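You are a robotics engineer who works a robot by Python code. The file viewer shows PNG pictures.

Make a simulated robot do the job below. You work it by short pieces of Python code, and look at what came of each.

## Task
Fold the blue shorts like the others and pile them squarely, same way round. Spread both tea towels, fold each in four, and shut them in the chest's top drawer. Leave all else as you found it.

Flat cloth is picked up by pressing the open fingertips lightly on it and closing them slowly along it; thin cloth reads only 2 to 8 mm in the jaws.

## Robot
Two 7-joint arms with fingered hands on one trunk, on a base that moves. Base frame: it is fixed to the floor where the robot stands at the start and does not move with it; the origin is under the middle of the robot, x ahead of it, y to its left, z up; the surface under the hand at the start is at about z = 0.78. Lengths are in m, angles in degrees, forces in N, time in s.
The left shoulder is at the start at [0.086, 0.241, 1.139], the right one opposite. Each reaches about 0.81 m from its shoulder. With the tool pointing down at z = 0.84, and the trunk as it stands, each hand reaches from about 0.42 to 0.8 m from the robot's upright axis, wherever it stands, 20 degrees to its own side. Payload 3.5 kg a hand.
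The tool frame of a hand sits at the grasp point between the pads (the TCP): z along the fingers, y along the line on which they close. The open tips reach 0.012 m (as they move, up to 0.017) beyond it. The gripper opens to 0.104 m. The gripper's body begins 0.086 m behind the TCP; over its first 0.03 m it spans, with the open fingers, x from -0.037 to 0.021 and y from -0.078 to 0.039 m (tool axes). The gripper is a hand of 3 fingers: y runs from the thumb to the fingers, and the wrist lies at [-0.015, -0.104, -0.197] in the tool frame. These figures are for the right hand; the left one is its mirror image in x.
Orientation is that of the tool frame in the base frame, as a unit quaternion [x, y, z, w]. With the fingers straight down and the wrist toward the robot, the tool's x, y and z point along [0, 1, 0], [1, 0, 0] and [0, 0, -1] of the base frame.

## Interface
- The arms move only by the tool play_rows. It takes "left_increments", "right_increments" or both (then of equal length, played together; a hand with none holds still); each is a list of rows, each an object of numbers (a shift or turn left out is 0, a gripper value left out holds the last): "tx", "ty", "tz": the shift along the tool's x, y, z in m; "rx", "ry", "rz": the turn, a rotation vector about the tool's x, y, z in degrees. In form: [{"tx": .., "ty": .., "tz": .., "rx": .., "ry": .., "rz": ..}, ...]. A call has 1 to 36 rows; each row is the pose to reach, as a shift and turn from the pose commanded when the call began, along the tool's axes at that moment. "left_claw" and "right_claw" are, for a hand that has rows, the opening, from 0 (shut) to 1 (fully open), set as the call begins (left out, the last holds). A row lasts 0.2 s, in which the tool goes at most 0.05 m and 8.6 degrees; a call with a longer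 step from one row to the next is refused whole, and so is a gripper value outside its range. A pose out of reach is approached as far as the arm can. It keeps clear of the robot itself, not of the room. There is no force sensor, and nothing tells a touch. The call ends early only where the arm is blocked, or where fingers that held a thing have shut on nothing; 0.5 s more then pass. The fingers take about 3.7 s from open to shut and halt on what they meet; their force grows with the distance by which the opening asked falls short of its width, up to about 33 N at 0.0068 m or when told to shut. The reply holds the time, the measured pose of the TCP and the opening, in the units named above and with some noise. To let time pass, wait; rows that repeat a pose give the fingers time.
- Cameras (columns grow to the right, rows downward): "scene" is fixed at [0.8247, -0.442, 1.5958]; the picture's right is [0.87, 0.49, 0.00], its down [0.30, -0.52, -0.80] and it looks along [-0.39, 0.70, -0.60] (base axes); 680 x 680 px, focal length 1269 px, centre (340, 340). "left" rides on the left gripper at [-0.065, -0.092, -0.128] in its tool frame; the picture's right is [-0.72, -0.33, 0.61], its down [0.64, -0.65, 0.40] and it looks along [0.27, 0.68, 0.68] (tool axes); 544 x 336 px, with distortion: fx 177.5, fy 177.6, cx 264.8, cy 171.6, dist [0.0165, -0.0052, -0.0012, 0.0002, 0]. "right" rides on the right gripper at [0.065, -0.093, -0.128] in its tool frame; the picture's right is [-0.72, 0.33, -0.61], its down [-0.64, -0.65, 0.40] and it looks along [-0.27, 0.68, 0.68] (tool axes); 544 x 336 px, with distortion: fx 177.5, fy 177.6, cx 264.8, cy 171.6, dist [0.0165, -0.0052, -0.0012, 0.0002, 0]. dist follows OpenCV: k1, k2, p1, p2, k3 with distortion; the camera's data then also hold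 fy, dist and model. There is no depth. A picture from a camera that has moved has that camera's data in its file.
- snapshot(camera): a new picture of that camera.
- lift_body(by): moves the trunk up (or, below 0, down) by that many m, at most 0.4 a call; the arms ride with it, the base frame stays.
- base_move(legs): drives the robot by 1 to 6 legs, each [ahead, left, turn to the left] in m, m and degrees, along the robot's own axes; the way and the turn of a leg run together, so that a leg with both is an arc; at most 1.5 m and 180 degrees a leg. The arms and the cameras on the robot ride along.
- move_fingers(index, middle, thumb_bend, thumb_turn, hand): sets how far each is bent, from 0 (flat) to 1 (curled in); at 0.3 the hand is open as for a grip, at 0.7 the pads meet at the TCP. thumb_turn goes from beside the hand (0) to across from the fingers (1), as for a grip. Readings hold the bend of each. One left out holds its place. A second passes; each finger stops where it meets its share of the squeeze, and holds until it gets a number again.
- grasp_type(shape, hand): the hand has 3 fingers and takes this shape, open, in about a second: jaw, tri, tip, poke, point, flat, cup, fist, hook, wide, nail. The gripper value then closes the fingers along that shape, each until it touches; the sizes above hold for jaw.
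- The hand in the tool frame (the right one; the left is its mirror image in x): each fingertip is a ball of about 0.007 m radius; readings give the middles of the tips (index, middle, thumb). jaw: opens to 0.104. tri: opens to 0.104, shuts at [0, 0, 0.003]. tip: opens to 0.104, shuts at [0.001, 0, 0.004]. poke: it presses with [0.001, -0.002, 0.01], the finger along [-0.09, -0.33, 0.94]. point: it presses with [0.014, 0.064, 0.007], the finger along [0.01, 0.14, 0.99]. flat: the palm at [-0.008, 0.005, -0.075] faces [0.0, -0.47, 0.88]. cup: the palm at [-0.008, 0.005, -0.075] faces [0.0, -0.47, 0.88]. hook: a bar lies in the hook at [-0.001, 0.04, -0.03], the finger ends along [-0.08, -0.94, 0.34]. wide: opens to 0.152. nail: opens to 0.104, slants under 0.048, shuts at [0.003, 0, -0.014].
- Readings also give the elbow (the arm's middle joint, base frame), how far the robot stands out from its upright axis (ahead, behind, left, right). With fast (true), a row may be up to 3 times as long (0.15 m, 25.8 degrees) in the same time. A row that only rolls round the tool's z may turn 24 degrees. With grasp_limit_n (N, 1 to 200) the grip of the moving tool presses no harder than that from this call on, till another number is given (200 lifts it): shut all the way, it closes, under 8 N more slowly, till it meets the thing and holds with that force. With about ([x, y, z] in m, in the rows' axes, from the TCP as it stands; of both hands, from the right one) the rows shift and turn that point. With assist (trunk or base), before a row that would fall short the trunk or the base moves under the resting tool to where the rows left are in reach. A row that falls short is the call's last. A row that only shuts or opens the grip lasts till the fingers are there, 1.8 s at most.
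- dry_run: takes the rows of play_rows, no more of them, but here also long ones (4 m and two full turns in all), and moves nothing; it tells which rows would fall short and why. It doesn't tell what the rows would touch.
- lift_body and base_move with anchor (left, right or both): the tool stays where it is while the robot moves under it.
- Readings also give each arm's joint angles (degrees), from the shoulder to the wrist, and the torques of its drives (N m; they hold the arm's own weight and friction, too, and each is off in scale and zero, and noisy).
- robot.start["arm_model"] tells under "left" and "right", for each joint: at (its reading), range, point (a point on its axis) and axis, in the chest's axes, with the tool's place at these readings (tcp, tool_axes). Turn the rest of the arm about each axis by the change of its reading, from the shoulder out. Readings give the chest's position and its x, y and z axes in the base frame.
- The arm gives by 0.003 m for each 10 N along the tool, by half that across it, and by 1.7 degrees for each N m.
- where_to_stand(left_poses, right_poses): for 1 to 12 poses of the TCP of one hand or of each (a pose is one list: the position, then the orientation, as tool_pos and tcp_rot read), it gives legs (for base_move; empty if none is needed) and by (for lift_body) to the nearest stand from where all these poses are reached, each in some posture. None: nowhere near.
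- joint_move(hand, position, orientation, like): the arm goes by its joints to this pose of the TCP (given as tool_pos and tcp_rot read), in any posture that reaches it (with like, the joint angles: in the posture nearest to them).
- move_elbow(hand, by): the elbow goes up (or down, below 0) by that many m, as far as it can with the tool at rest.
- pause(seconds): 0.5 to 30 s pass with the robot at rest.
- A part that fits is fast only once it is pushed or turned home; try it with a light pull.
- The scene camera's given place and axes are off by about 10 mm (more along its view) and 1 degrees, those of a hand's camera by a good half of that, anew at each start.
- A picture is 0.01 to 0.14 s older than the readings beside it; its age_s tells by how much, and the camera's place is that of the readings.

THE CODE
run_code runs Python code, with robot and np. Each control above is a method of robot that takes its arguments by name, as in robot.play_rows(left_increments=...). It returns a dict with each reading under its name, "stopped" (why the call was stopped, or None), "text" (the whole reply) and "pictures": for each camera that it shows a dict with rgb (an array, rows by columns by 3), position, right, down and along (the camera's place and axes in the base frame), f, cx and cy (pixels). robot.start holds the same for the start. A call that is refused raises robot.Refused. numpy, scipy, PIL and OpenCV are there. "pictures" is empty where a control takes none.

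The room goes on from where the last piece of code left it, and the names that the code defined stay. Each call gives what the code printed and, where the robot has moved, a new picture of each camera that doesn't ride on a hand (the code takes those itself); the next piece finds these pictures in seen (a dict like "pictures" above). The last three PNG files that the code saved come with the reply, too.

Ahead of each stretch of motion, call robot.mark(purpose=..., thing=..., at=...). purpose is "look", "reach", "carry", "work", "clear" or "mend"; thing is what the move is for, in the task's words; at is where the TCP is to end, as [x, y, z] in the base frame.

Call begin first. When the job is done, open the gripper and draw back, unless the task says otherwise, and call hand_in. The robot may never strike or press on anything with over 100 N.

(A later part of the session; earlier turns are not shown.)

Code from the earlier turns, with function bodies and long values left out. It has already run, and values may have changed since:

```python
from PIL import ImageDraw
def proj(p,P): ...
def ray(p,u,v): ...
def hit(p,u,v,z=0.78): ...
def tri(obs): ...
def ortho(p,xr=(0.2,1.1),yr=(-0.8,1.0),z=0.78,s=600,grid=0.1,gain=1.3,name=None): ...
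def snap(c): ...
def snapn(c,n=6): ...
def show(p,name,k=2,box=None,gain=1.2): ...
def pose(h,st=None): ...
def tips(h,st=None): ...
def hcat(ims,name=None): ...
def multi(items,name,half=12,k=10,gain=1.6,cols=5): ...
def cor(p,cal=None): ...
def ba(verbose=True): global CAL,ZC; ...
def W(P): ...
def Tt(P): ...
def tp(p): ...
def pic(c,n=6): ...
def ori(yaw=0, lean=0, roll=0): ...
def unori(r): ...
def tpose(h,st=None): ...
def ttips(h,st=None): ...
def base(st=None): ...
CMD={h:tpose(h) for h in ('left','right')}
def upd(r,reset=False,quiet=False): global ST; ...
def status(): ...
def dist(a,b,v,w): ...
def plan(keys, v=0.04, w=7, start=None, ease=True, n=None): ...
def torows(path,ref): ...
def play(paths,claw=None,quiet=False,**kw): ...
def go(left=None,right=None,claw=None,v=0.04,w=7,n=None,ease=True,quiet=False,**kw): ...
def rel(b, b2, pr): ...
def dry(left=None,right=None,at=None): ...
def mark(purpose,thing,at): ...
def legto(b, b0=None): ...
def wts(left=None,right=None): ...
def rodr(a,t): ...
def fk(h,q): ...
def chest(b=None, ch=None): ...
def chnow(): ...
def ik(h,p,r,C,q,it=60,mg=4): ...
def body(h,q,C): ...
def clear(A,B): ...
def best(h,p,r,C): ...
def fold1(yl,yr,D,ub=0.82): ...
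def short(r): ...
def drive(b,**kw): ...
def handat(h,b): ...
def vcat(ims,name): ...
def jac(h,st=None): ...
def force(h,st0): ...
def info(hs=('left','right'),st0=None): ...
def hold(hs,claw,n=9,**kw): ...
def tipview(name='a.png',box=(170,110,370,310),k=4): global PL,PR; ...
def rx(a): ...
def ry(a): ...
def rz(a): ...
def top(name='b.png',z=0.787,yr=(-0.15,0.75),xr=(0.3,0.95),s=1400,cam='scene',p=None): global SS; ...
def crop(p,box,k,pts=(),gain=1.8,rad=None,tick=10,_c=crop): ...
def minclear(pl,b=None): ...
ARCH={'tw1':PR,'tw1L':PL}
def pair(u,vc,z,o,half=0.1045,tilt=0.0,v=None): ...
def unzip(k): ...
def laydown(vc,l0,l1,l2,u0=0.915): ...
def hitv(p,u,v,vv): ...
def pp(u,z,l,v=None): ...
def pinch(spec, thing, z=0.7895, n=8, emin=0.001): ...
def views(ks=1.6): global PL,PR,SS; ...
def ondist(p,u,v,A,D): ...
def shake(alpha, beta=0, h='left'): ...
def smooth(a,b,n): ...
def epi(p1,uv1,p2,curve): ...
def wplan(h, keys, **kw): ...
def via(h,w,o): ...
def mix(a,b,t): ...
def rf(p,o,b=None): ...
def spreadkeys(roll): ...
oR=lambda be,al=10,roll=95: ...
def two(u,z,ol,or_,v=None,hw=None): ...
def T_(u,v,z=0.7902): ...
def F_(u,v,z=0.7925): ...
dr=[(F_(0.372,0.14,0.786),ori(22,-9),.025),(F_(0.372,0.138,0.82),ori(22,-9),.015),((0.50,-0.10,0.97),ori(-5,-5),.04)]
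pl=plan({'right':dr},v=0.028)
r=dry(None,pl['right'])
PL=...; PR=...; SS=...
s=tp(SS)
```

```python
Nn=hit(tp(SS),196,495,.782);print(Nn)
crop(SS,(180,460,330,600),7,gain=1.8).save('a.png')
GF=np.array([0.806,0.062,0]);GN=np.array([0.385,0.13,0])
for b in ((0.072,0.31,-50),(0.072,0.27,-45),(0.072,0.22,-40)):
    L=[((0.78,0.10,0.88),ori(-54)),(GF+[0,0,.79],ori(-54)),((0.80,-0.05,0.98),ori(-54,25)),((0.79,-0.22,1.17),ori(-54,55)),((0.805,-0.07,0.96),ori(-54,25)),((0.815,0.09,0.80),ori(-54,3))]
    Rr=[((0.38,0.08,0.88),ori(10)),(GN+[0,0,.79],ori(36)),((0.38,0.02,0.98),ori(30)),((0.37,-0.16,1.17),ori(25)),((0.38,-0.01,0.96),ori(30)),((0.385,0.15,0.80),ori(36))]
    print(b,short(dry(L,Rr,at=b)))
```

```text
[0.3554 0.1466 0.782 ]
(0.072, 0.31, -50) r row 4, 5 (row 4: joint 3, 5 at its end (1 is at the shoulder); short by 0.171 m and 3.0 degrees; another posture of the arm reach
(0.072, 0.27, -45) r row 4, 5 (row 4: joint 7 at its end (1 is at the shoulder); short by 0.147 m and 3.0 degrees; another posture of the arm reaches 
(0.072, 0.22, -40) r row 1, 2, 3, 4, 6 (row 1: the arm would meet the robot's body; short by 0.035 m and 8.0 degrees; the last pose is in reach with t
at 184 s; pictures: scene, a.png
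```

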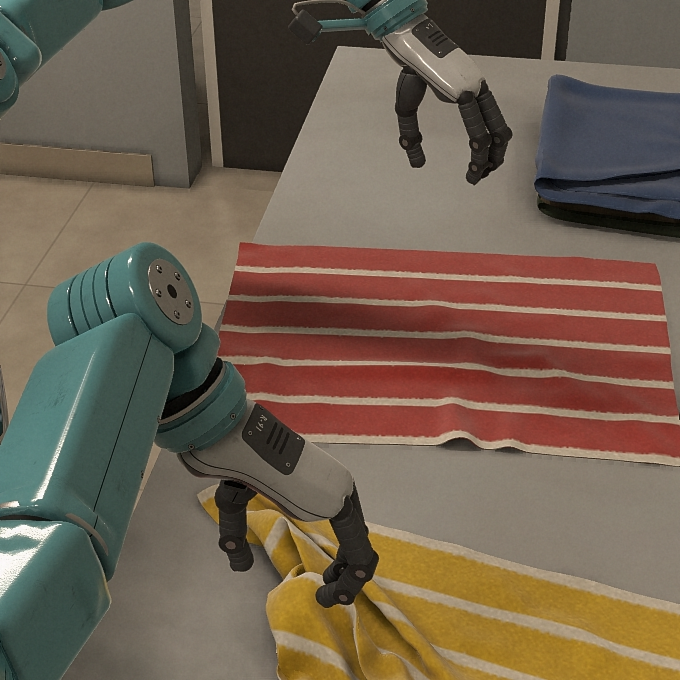

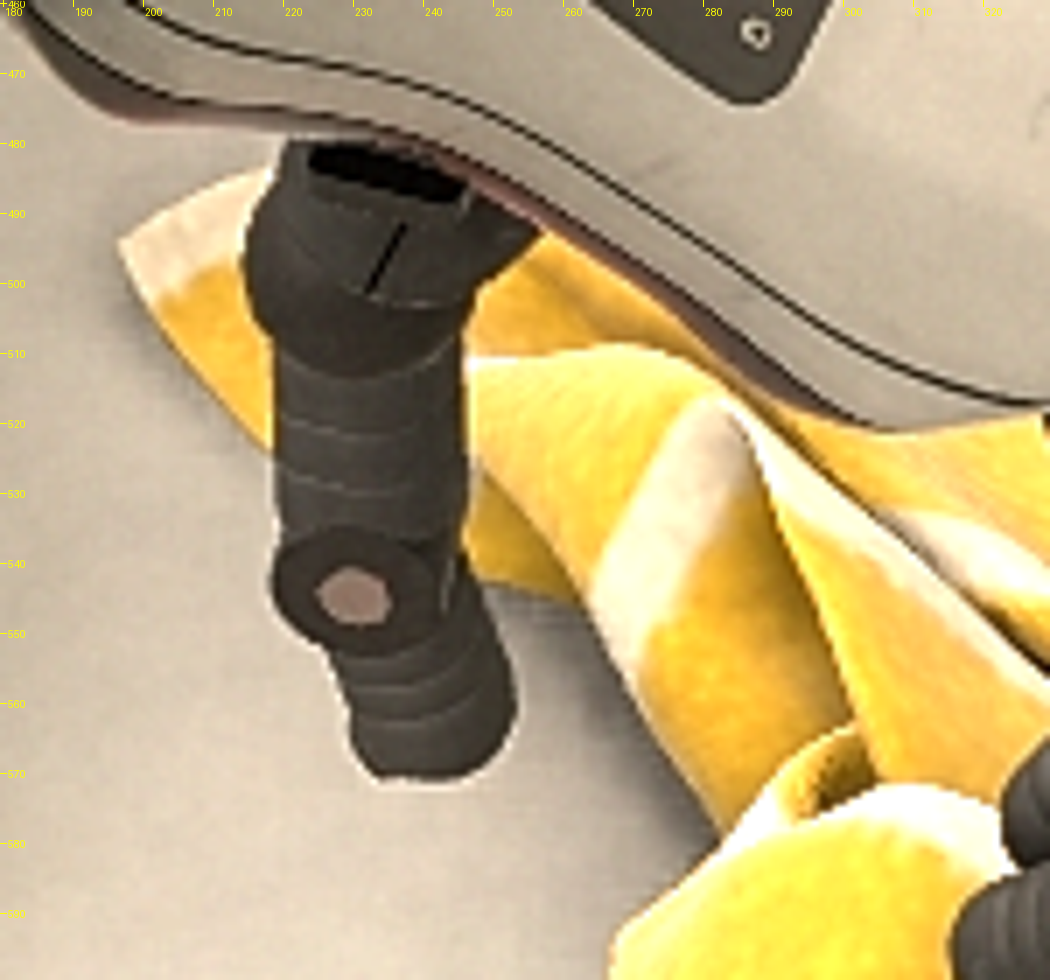

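```python
GN=np.array([0.381,0.14,0])
for b in ((0.072,0.35,-54),(0.072,0.31,-50),(0.072,0.28,-46)):
    L=[((0.78,0.10,0.88),ori(-54)),(GF+[0,0,.79],ori(-54)),((0.80,-0.05,0.98),ori(-54,25)),((0.79,-0.20,1.17),ori(-54,55)),((0.805,-0.07,0.96),ori(-54,25)),((0.815,0.09,0.80),ori(-54,3))]
    Rr=[((0.37,0.08,0.88),ori(-35)),(GN+[0,0,.79],ori(-18)),((0.38,0.02,0.98),ori(-35,5)),((0.37,-0.15,1.17),ori(-50,20)),((0.38,-0.01,0.96),ori(-50,10)),((0.385,0.15,0.80),ori(-48))]
    C=chest(b);ql,el=best('left',*L[1],C);qr,er=best('right',*Rr[1],C)
    print(b,round(clear(body('left',ql,C),body('right',qr,C)),3),short(dry(L,Rr,at=b)))
```

```text
(0.072, 0.35, -54) 0.178 OK
(0.072, 0.31, -50) 0.165 OK
(0.072, 0.28, -46) 0.156 r row 2, 3, 6 (row 2: the arm would meet the robot's body; short by 0.079 m and 12.0 degrees; the last pose is in reach with the tr
at 184 s; pictures: scene
```

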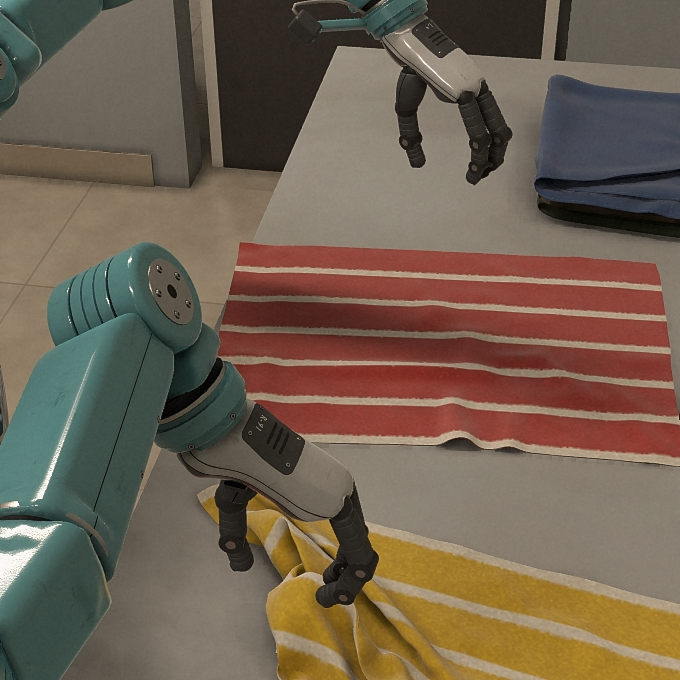

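```python
b=(0.068,0.335,-53)
mark('reach','yellow tea towel',handat('left',b));drive(b)
L=[((0.78,0.11,0.90),ori(-60,2)),(GF+[0,0,.83],ori(-54,1))];Rr=[((0.36,0.07,0.89),ori(-35,0)),(GN+[0,0,.83],ori(-18,1))]
pl=plan({'left':L,'right':Rr});r=dry(pl['left'],pl['right']);print(short(r),minclear(pl))
if short(r)=='OK':
    mark('reach','yellow tea towel',L[-1][0]);play(pl,claw={'left':.33,'right':.33})
    PR=pic('right',4);PL=pic('left',4)
    def spot(p,h,z=.781,r=0.09,s=4000,pts=None):
        c=CMD[h][0];yr=(c[1]-r,c[1]+r);xr=(c[0]-r,c[0]+r);im=ortho(tp(p),yr=yr,xr=xr,s=s,z=z,grid=.02,gain=1.5);d=ImageDraw.Draw(im)
        for P in (ttips(h) if pts is None else pts):
            x,y=(yr[1]-P[1])*s,(xr[1]-P[0])*s;d.ellipse([x-.007*s,y-.007*s,x+.007*s,y+.007*s],outline='blue',width=2)
        return im
    hcat([spot(PL,'left'),spot(PR,'right')],'a.png')
```

```text
left [0.7145 0.2082 1.    ] [-77.5   5.1  -0.1] err mm [0. 0. 0.] w 0.0505 tipz [0.9991 0.9987 0.9939] elb [0.57 0.57 1.15]
right [ 0.272  -0.0697  0.9698] [-57.1  -5.   -0. ] err mm [0. 0. 0.] w 0.0465 tipz [0.9636 0.9631 0.9699] elb [-0.01 -0.17  1.16]
t 187.0 base [  0.0659   0.3389 -53.1   ] chest [0.1078 0.2836 1.142 ]
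clock: 187.0
OK 0.163
left [0.8061 0.062  0.8304] [-53.9   0.7  -0.1] err mm [0.1 0.  0.4] w 0.0335 tipz [0.8272 0.8274 0.8271] elb [0.59 0.39 1.02]
right [0.3813 0.1408 0.8304] [-17.8   0.9  -0.2] err mm [0.3 0.8 0.4] w 0.0335 tipz [0.8264 0.827  0.8265] elb [ 0.13 -0.08  1.05]
t 189.2 base [  0.066    0.3391 -53.1   ] chest [0.1082 0.284  1.1416]
at 189 s; pictures: scene, a.png
```

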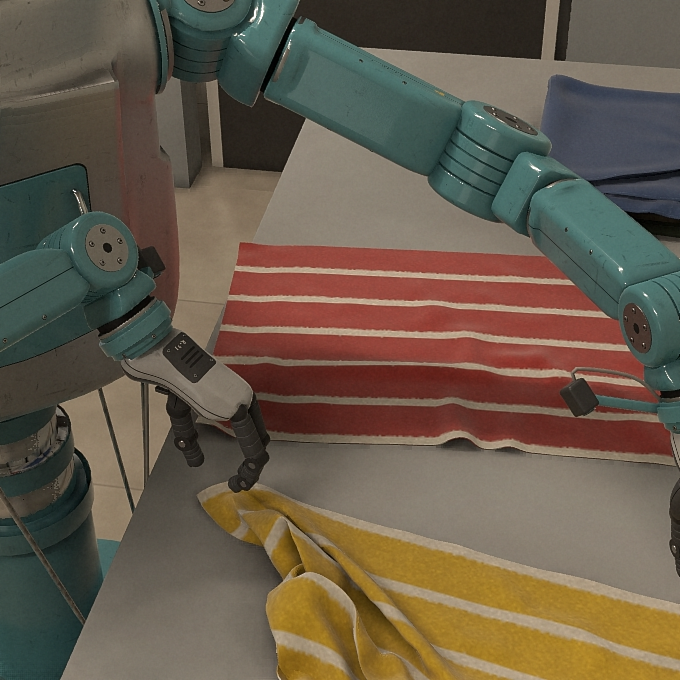

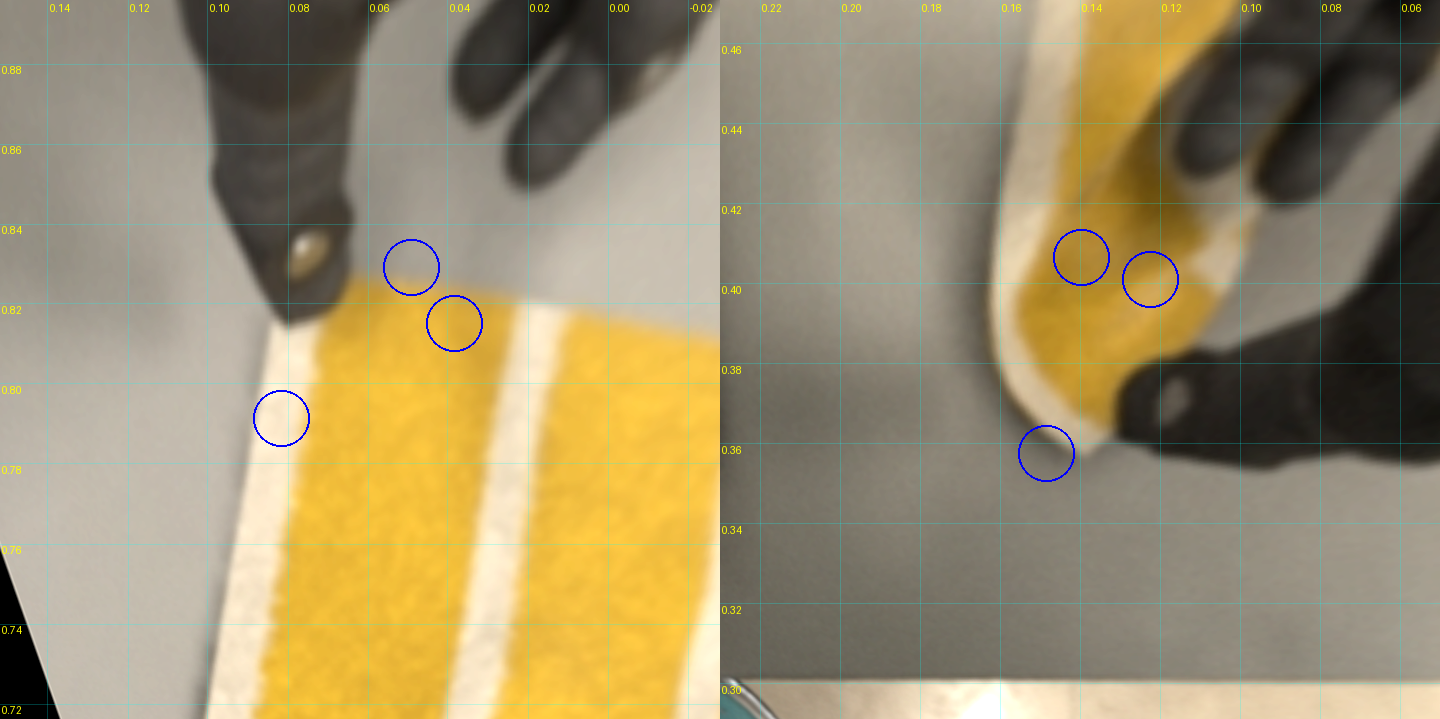

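```python
GF=np.array([0.803,0.060,0]);GN=np.array([0.387,0.139,0])
ok=pinch({'left':(GF,ori(-60,1)),'right':(GN,ori(-12,1))},'yellow tea towel',n=7)
if ok:
    L=[(GF+[0,-.003,.815],ori(-60,1),.012),((0.803,0.02,0.87),ori(-58,10))];Rr=[(GN+[0,-.003,.815],ori(-12,1),.012),((0.385,0.095,0.87),ori(-25,3))]
    mark('work','yellow tea towel',L[-1][0]);play(plan({'left':L,'right':Rr},v=.03),quiet=True);info()
PR=pic('right',1);PL=pic('left',1);vcat([crop(p,(0,0,544,336),2,gain=1.3,tick=20) for p in (PL,PR)],'a.png')
```

```text
left cmdz 0.7895 err [-0.2  0.2  2.9] w 0.034 tips [[24.4, 3.5], [24.0, 3.3], [-24.7, 3.0]] low [0.7824 0.7825 0.782 ] F 
  right cmdz 0.7895 err [-0.1  1.3  3.6] w 0.035 tips [[24.5, 4.4], [24.5, 3.8], [-24.9, 3.5]] low [0.782  0.7826 0.7823] F 
  left cmdz 0.7895 err [ 0.2 -0.2  3.4] w 0.0 tips [[-3.5, 2.6], [2.2, 5.0], [-8.7, 3.3]] low [0.7832 0.7809 0.7824] F 
  right cmdz 0.7895 err [0.1 0.6 1.5] w 0.0 tips [[-3.7, 1.6], [-4.8, 1.8], [-6.6, 0.5]] low [0.7823 0.7821 0.7834] F 
  left cmdz 0.8700 err [0.1 0.7 0.8] w 0.0 tips [[-4.0, 1.7], [2.6, 5.2], [-7.9, 3.0]] low [0.8614 0.8591 0.8595] F 
  right cmdz 0.8700 err [-0.4  0.3  0.7] w 0.0 tips [[-2.0, 1.2], [-1.5, 2.8], [-2.0, -1.0]] low [0.8624 0.8608 0.8646] F
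at 196 s; pictures: scene, a.png
```

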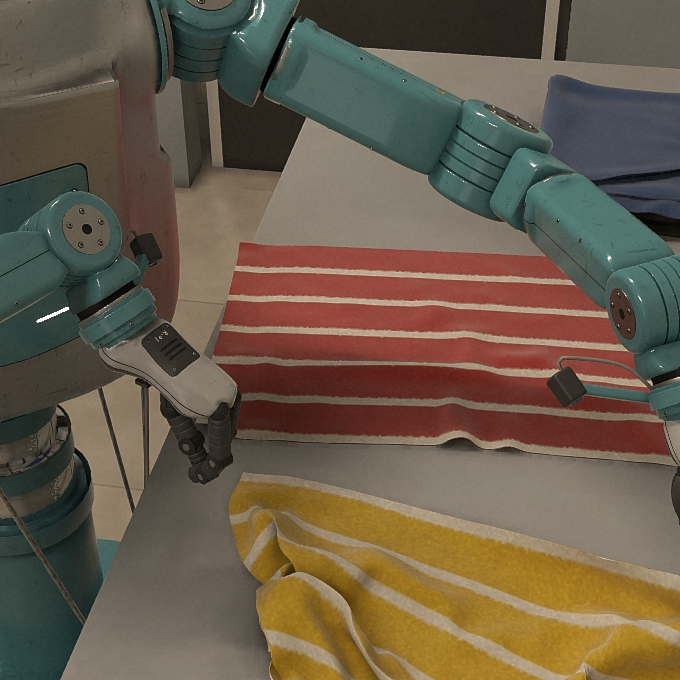

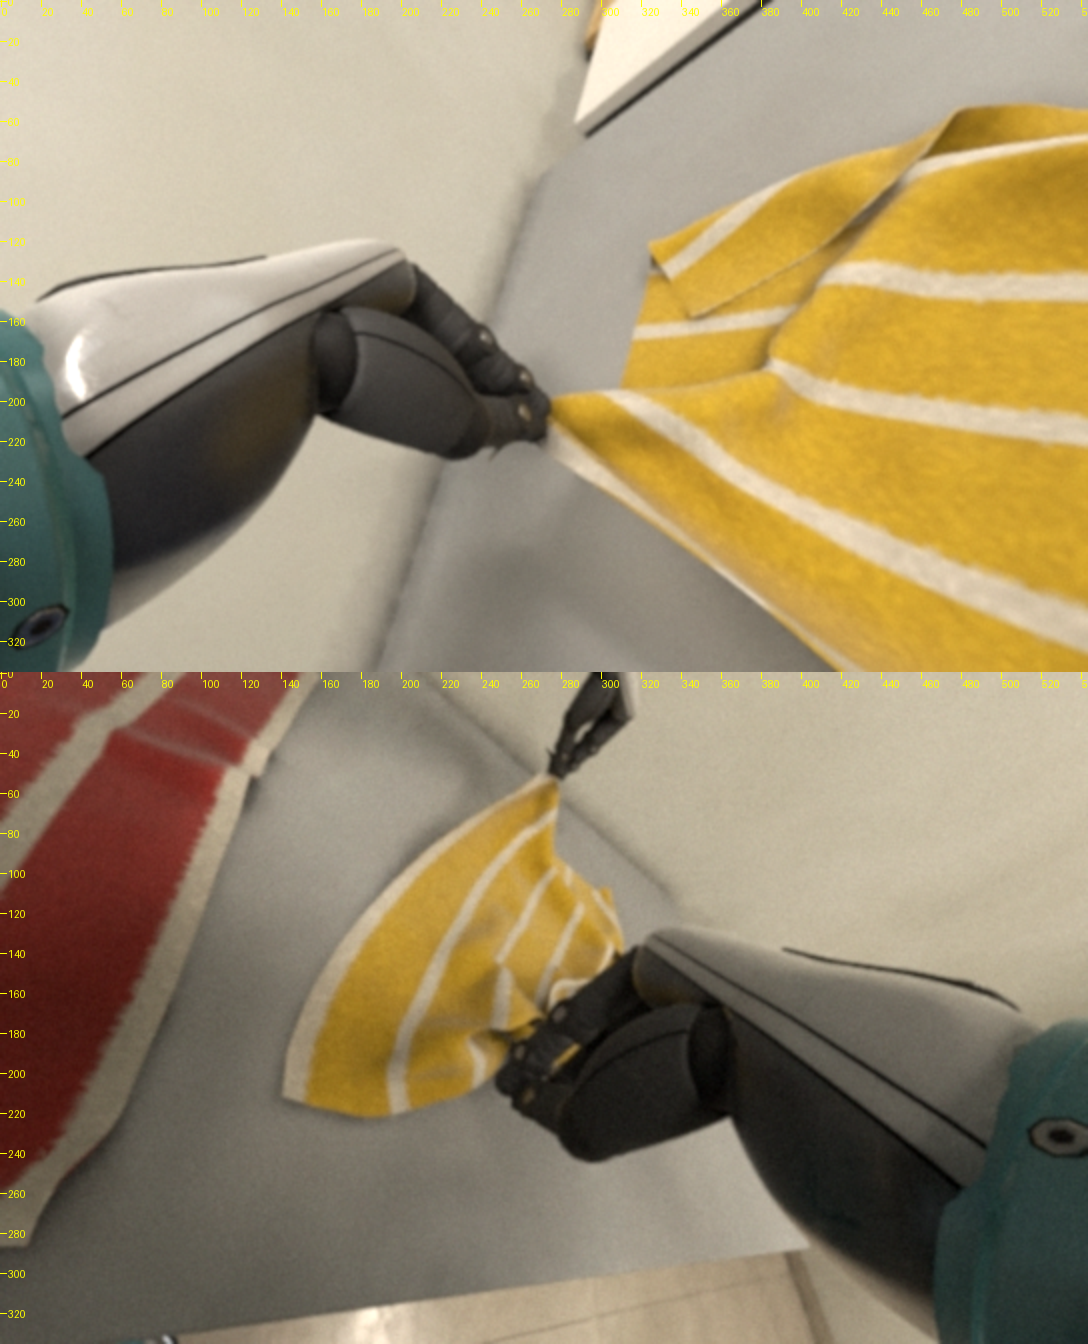

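```python
SS=pic('scene',2);N1=hit(tp(SS),242.5,473,.782);N2=hit(tp(PR),141,212,.782);print(N1,N2)
hcat([top(None,z=.782,yr=(0.0,0.26),xr=(0.32,0.6),p=p,s=2500) for p in (SS,PR)],'a.png')
```

```text
[0.3911 0.1832 0.782 ] [0.3909 0.1822 0.782 ]
at 196 s; pictures: a.png
```

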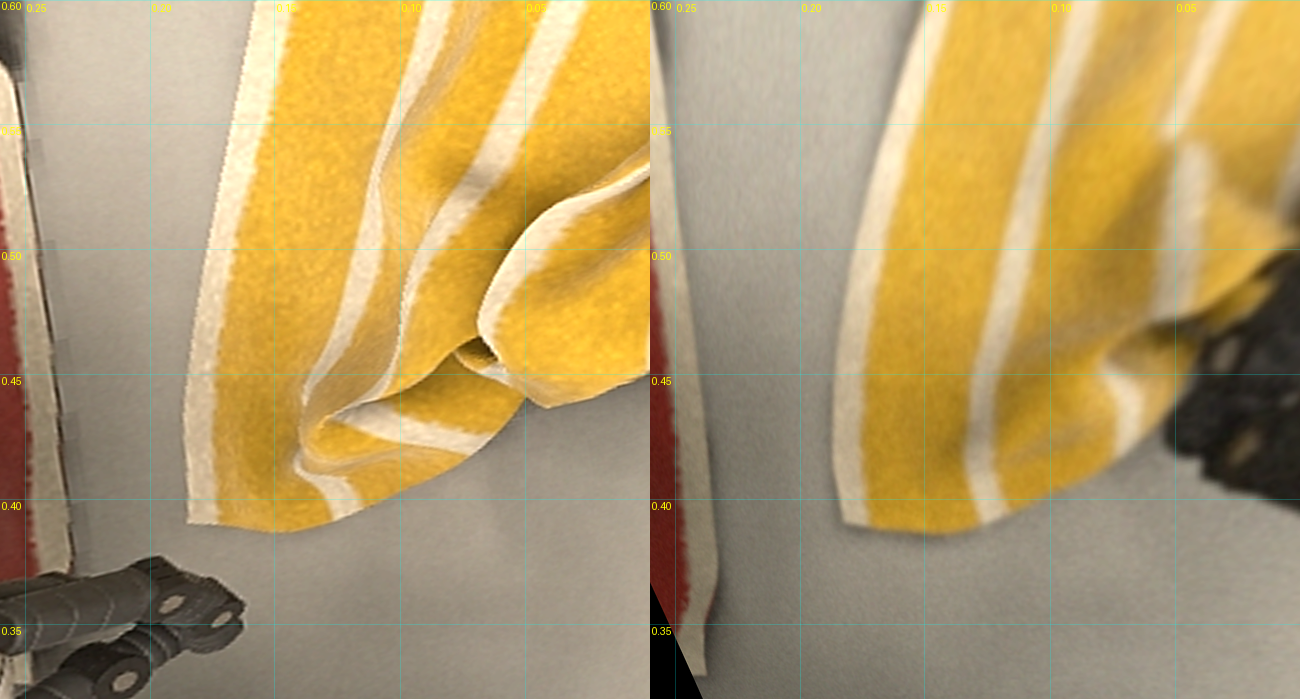

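```python
status()
GN=np.array([0.425,0.162,0]);o=ori(-29,1)
pl=plan({'right':[(GN+[-.01,-.015,.85],o),(GN+[0,0,.815],o)]},v=0.015)
r=dry(None,pl['right']+[(GN+[0,0,.789],o)]);print(len(pl['right']),short(r))
if short(r)=='OK':
    mark('mend','yellow tea towel',GN+[0,0,.79]);play(pl,claw={'right':.43},quiet=True);info(['right'])
    ok=pinch({'right':(GN,o)},'yellow tea towel',n=9)
    PR=pic('right',1);crop(PR,(170,110,370,310),5,gain=1.6).save('a.png')
```

```text
left [0.8031 0.0207 0.8708] [-57.7   9.9  -0. ] err mm [0.1 0.7 0.8] w 0.0 tipz [0.8684 0.8661 0.8665] elb [0.59 0.38 1.03]
right [0.3846 0.0953 0.8707] [-24.9   2.9  -0. ] err mm [-0.4  0.3  0.7] w 0.0 tipz [0.8694 0.8678 0.8716] elb [ 0.12 -0.1   1.07]
t 195.7 base [  0.066    0.3391 -53.1   ] chest [0.1079 0.2842 1.142 ]
9 OK
  right cmdz 0.8150 err [ 0.3  0.7 -0.2] w 0.0435 tips [[28.6, 4.1], [28.5, 3.8], [-29.8, 2.7]] low [0.8042 0.8045 0.8046] F 
  right cmdz 0.7895 err [0.5 1.1 3.7] w 0.0442 tips [[28.6, 4.1], [28.5, 3.8], [-31.2, 3.1]] low [0.7826 0.7828 0.7826] F 
  right cmdz 0.7895 err [0.4 1.  2. ] w 0.0 tips [[-1.6, 2.4], [-8.0, 0.1], [-12.5, 1.6]] low [0.7821 0.7842 0.7826] F
at 203 s; pictures: scene, a.png
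```

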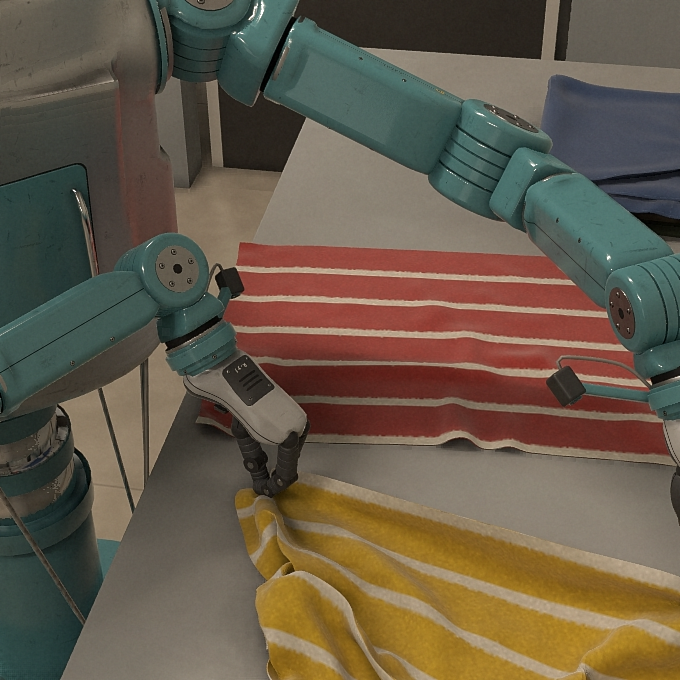

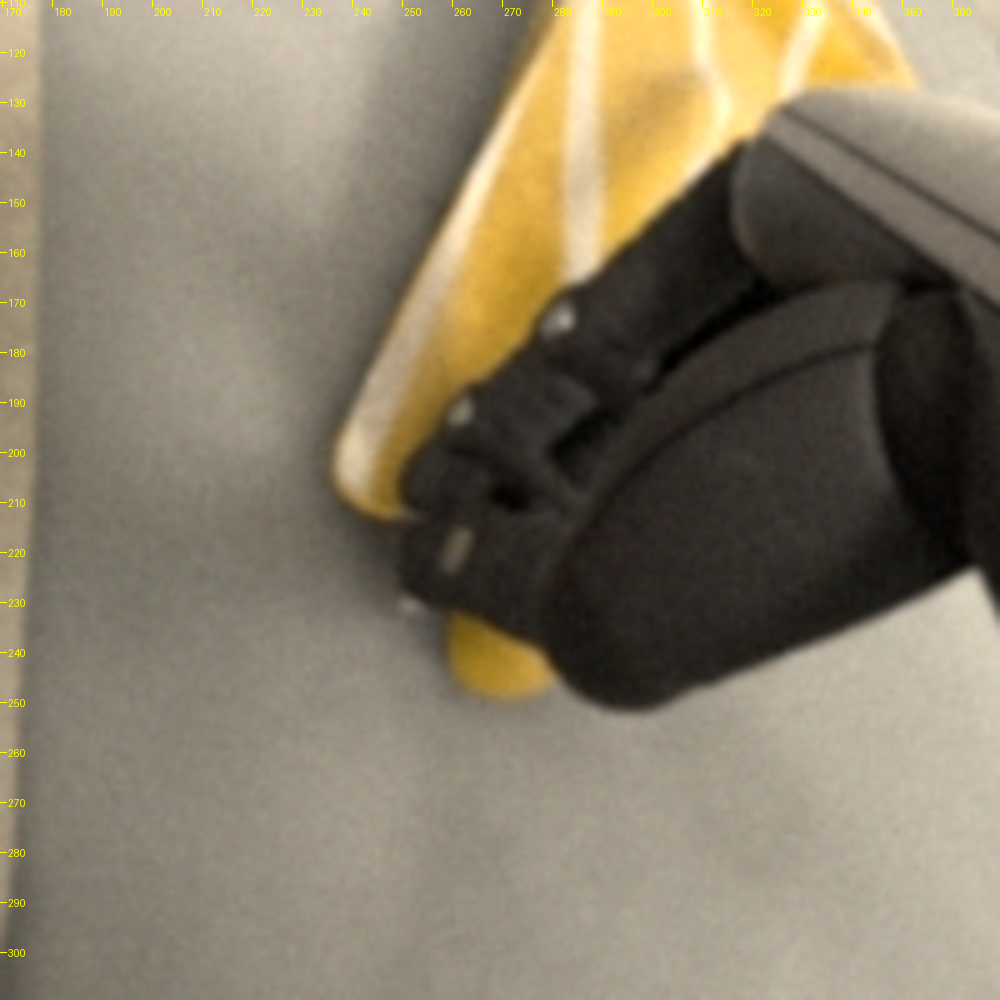

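```python
import inspect
status()
```

```text
left [0.8029 0.0212 0.8706] [-57.7  10.    0.1] err mm [-0.1  1.2  0.6] w 0.0 tipz [0.8682 0.8659 0.8663] elb [0.59 0.38 1.03]
right [0.4254 0.163  0.7915] [-29.    1.1   0.1] err mm [0.4 1.  2. ] w 0.0 tipz [0.7891 0.7912 0.7896] elb [ 0.15 -0.02  0.99]
t 202.9 base [  0.066    0.3391 -53.1   ] chest [0.1076 0.2843 1.1418]
at 203 s; pictures: none, as the robot has not moved
```

```python
S=pic('scene');Lp=pic('left');Rp=pic('right')
top('a.png',p=S,yr=(-0.25,0.75),xr=(0.25,0.95),s=1000)
show(Lp,'b.png',2);show(Rp,'c.png',2)
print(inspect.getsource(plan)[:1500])
```

```text
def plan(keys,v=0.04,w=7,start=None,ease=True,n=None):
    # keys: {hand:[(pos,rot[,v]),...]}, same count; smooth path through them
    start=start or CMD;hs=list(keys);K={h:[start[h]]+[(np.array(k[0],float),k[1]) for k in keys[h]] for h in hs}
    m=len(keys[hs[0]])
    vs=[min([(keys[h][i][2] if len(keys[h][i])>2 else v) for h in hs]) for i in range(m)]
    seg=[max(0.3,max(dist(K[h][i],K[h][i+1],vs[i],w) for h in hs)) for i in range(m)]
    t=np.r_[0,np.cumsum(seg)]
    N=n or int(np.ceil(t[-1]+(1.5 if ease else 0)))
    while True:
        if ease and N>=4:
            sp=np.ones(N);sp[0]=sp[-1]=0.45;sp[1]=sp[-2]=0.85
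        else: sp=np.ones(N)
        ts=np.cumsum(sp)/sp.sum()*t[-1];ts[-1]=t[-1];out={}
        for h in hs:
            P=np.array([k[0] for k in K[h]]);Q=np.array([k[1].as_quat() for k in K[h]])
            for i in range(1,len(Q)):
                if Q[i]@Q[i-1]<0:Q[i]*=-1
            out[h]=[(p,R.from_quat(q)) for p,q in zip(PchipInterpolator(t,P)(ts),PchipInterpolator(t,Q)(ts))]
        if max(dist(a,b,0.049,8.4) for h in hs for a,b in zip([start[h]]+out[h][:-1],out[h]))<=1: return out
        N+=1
at 203 s; pictures: a.png, b.png, c.png
```

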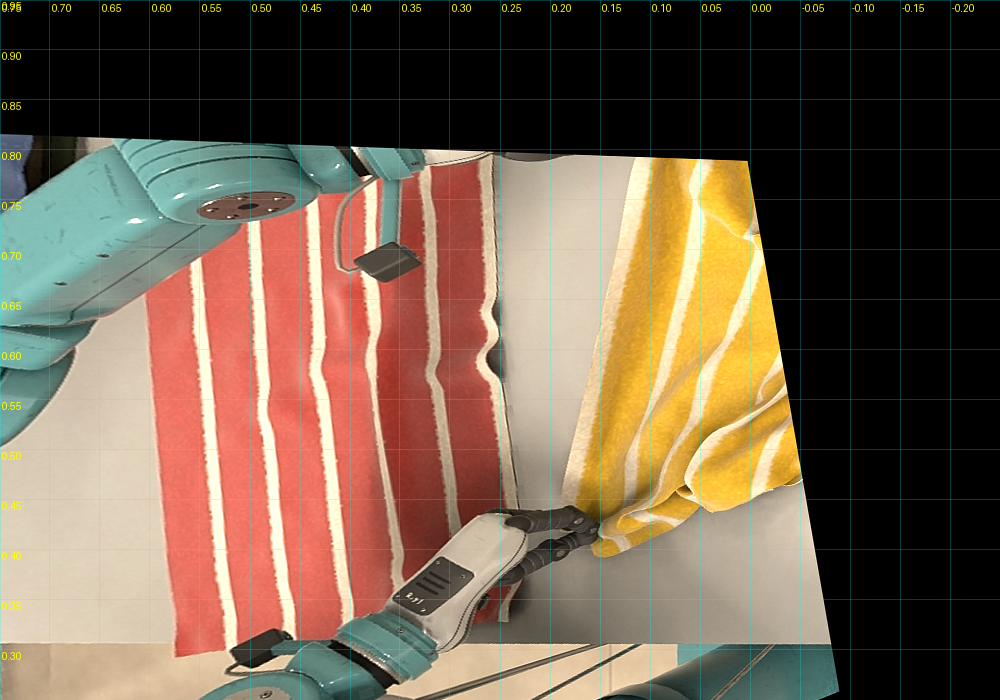

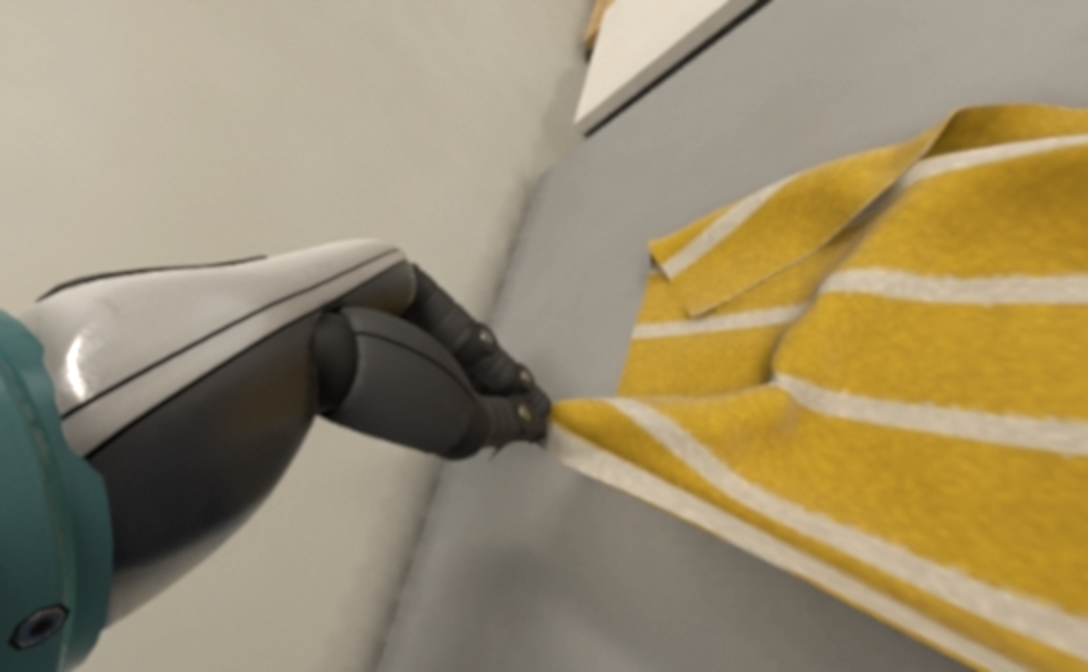

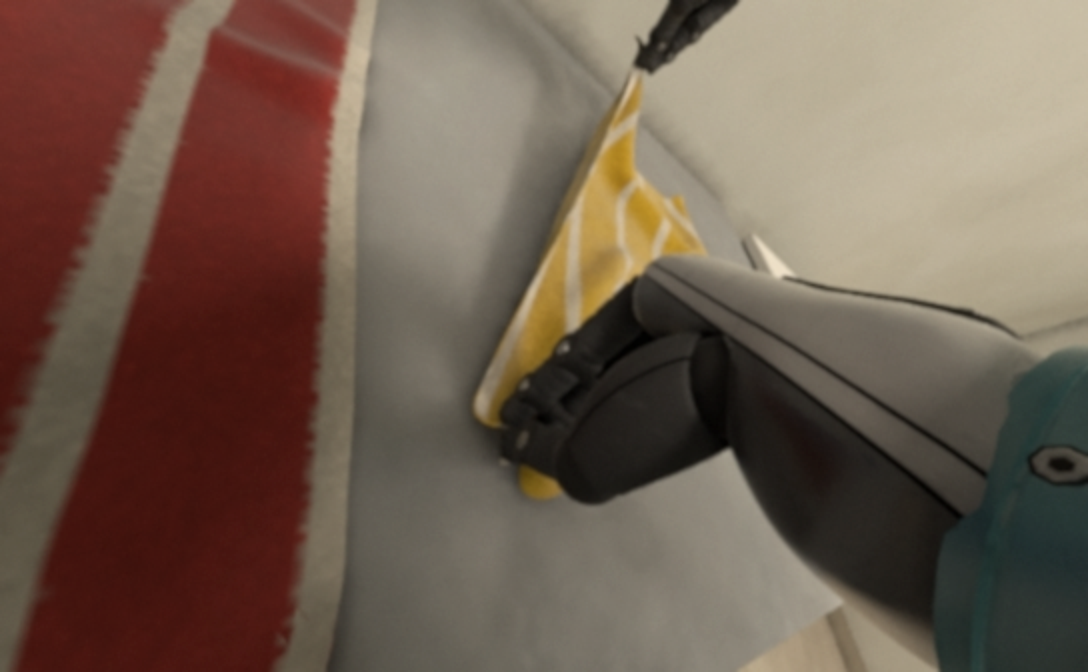

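```python
L1=((0.795,-0.05,0.98),ori(-54,25));R1=((0.39,0.025,0.98),ori(-35,5))
L2=((0.785,-0.20,1.17),ori(-54,55));R2=((0.375,-0.15,1.17),ori(-50,20))
print(short(dry([L1,L2],[R1,R2])))
pl=plan({'left':[((0.80,0.015,0.885),ori(-57,12),.025),L1],'right':[((0.415,0.15,0.83),ori(-30,2),.025),R1]},v=.04)
print([round(float(np.linalg.norm(a[0]-b[0])),3) for a,b in zip(pl['left'],pl['right'])])
mark('work','yellow tea towel',R1[0])
play(pl)
S=pic('scene',1);Lp=pic('left',1);Rp=pic('right',1)
show(S,'a.png',1.3);show(Lp,'b.png',2);show(Rp,'c.png',2)
```

```text
OK
[0.412, 0.412, 0.412, 0.412, 0.412, 0.411, 0.411, 0.412, 0.412]
left [ 0.7953 -0.0495  0.9801] [-54.   25.2  -0. ] err mm [0.3 0.5 0.1] w 0.0 tipz [0.9769 0.9765 0.974 ] elb [0.59 0.35 1.04]
right [0.3898 0.0251 0.9804] [-35.2   4.9  -0.1] err mm [-0.2  0.1  0.4] w 0.0 tipz [0.9771 0.9796 0.9773] elb [ 0.1  -0.13  1.14]
t 205.2 base [  0.066    0.3391 -53.1   ] chest [0.1079 0.2842 1.142 ]
at 206 s; pictures: scene, a.png, b.png, c.png
```

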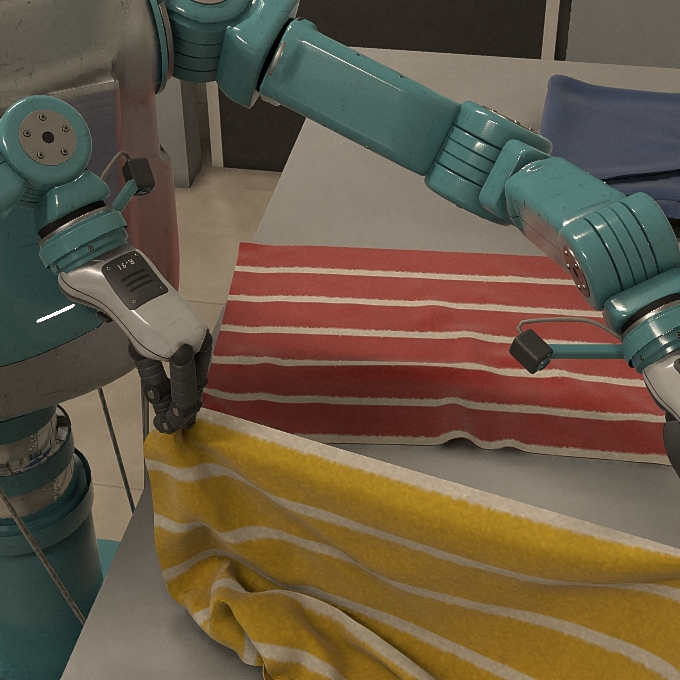

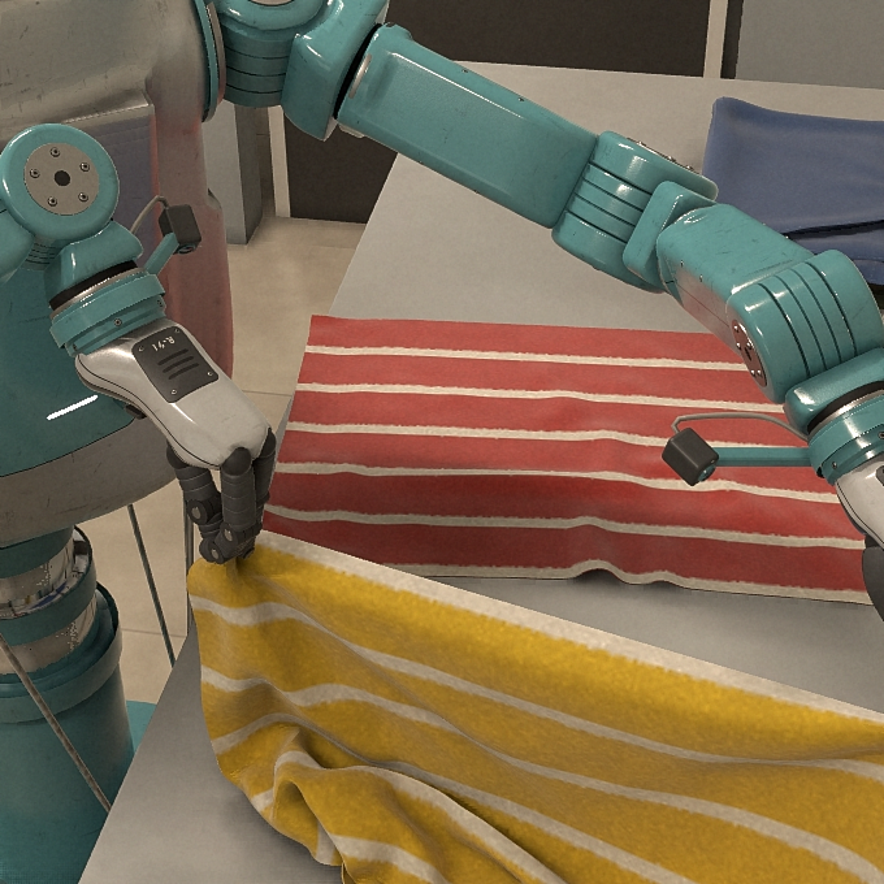

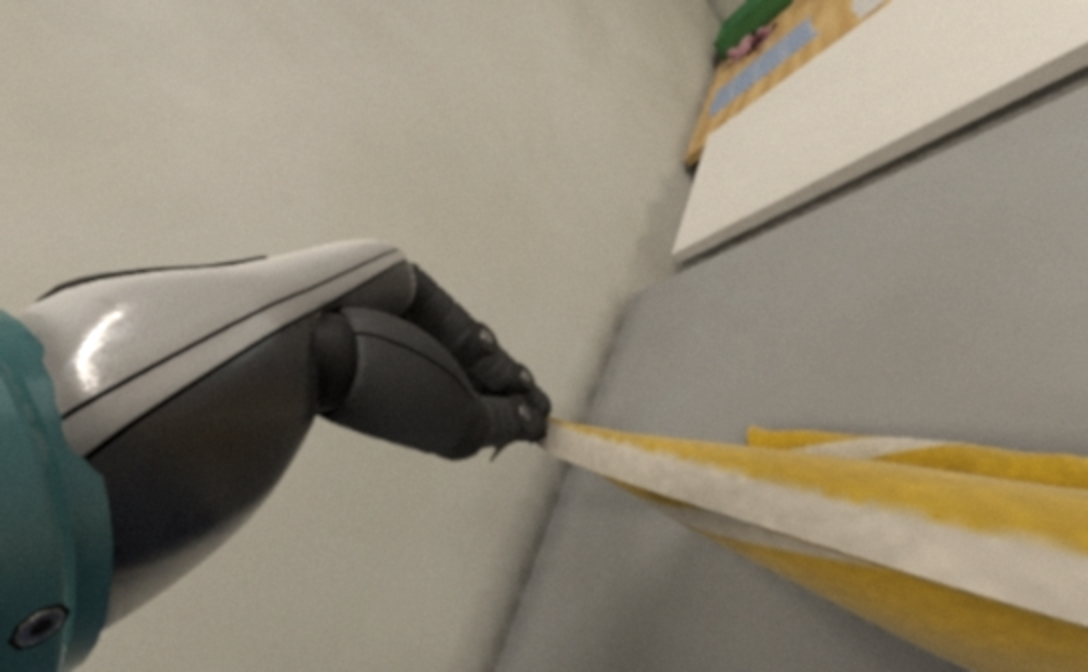

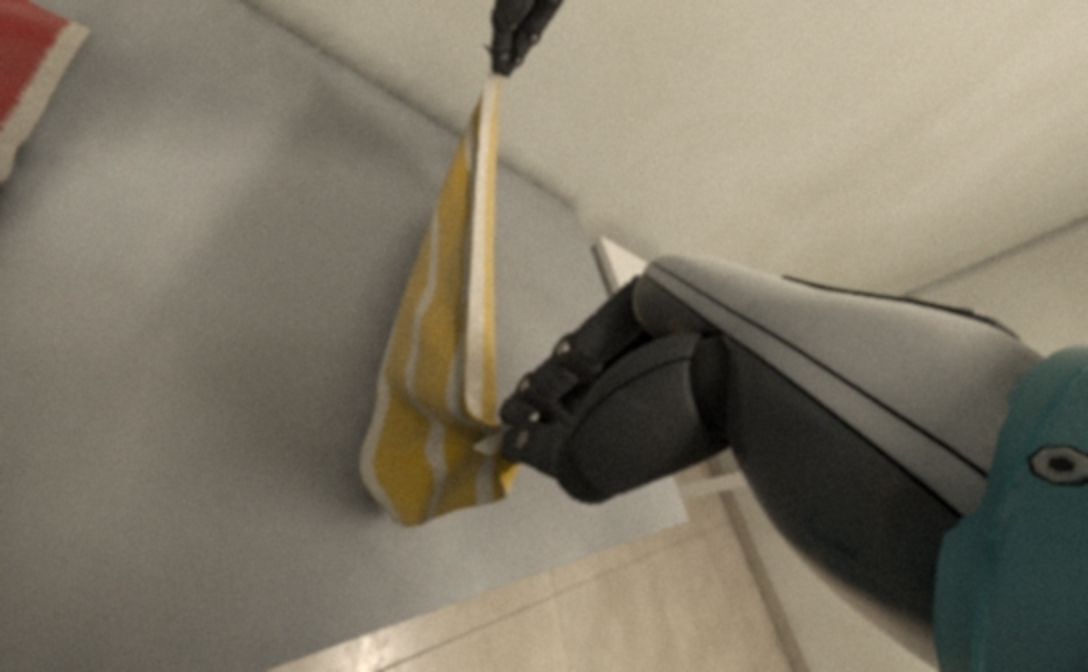

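```python
mark('work','yellow tea towel',R2[0])
go([L2],[R2],v=.04)
Lp=pic('left',1);Rp=pic('right',1);S=pic('scene',1)
show(S,'a.png',1.0);show(Lp,'b.png',2);show(Rp,'c.png',2)
```

```text
left [ 0.7854 -0.1992  1.1703] [-53.7  55.    0.1] err mm [0.4 0.8 0.3] w 0.0 tipz [1.166  1.1695 1.1621] elb [0.55 0.22 1.1 ]
right [ 0.3745 -0.1501  1.17  ] [-50.1  19.8   0.1] err mm [-0.5 -0.1  0. ] w 0.0 tipz [1.167  1.1672 1.164 ] elb [ 0.02 -0.15  1.22]
t 207.8 base [  0.066    0.3391 -53.1   ] chest [0.108  0.2844 1.1424]
at 209 s; pictures: scene, a.png, b.png, c.png
```

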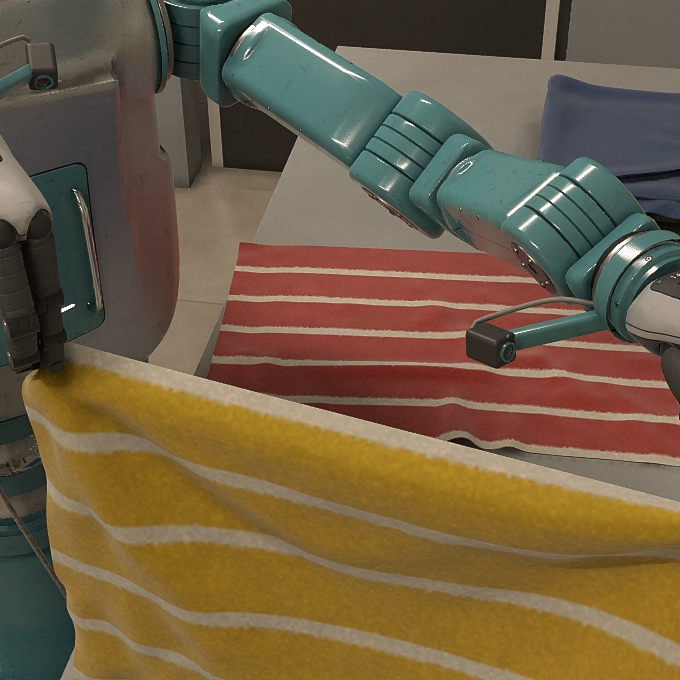

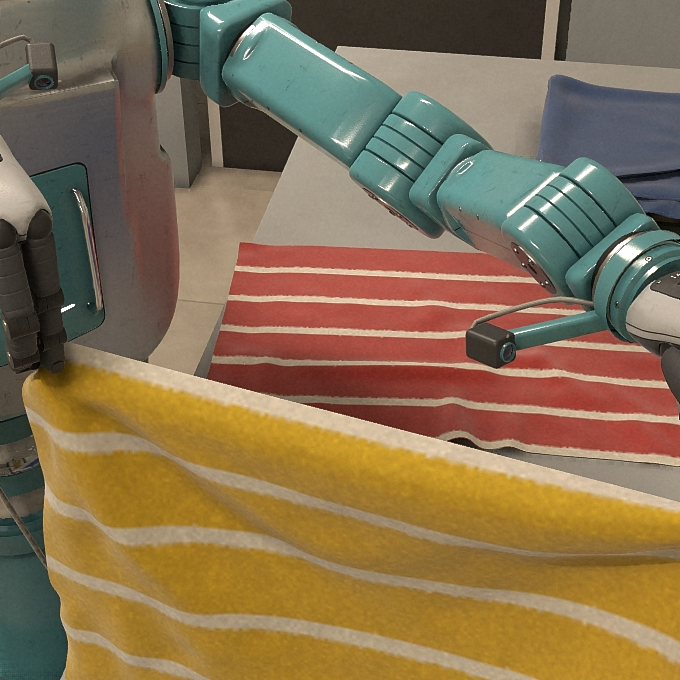

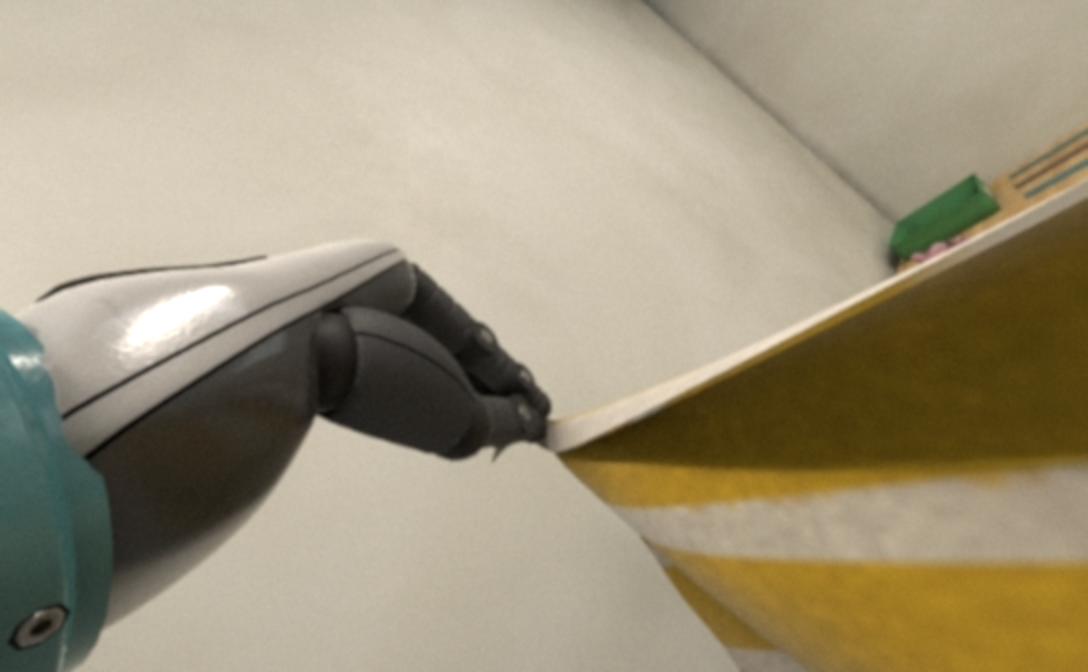

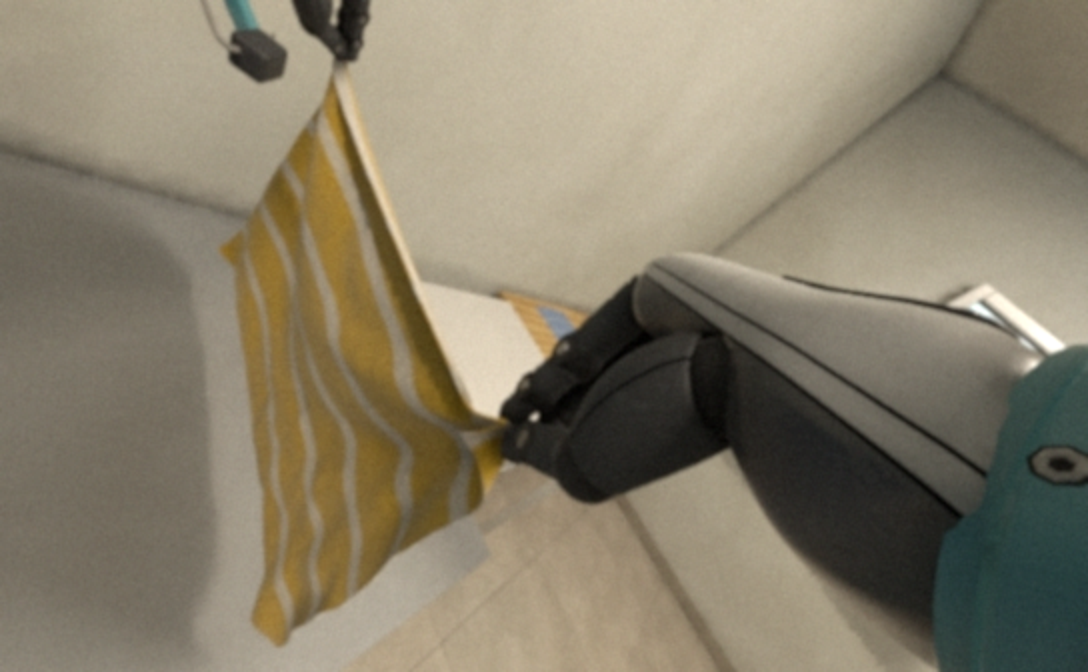

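```python
Rp=pic('right',3);ARCH['yh_R']=Rp
crop(Rp,(90,20,290,336),3,gain=1.3).save('a.png')
P=tp(Rp);print(P['position'])
for uv in [(111,124),(139,321),(126,310)]:
    d=ray(P,*uv);print(uv,[np.round(P['position']+d*(z-P['position'][2])/d[2],3) for z in (0.80,0.82,0.84)])
```

```text
[ 0.3427 -0.0085  1.2596]
(111, 124) [array([ 0.886, -0.215,  0.8  ]), array([ 0.862, -0.206,  0.82 ]), array([ 0.839, -0.197,  0.84 ])]
(139, 321) [array([ 0.354, -0.172,  0.8  ]), array([ 0.354, -0.165,  0.82 ]), array([ 0.353, -0.158,  0.84 ])]
(126, 310) [array([ 0.382, -0.157,  0.8  ]), array([ 0.38 , -0.151,  0.82 ]), array([ 0.378, -0.144,  0.84 ])]
at 211 s; pictures: a.png
```

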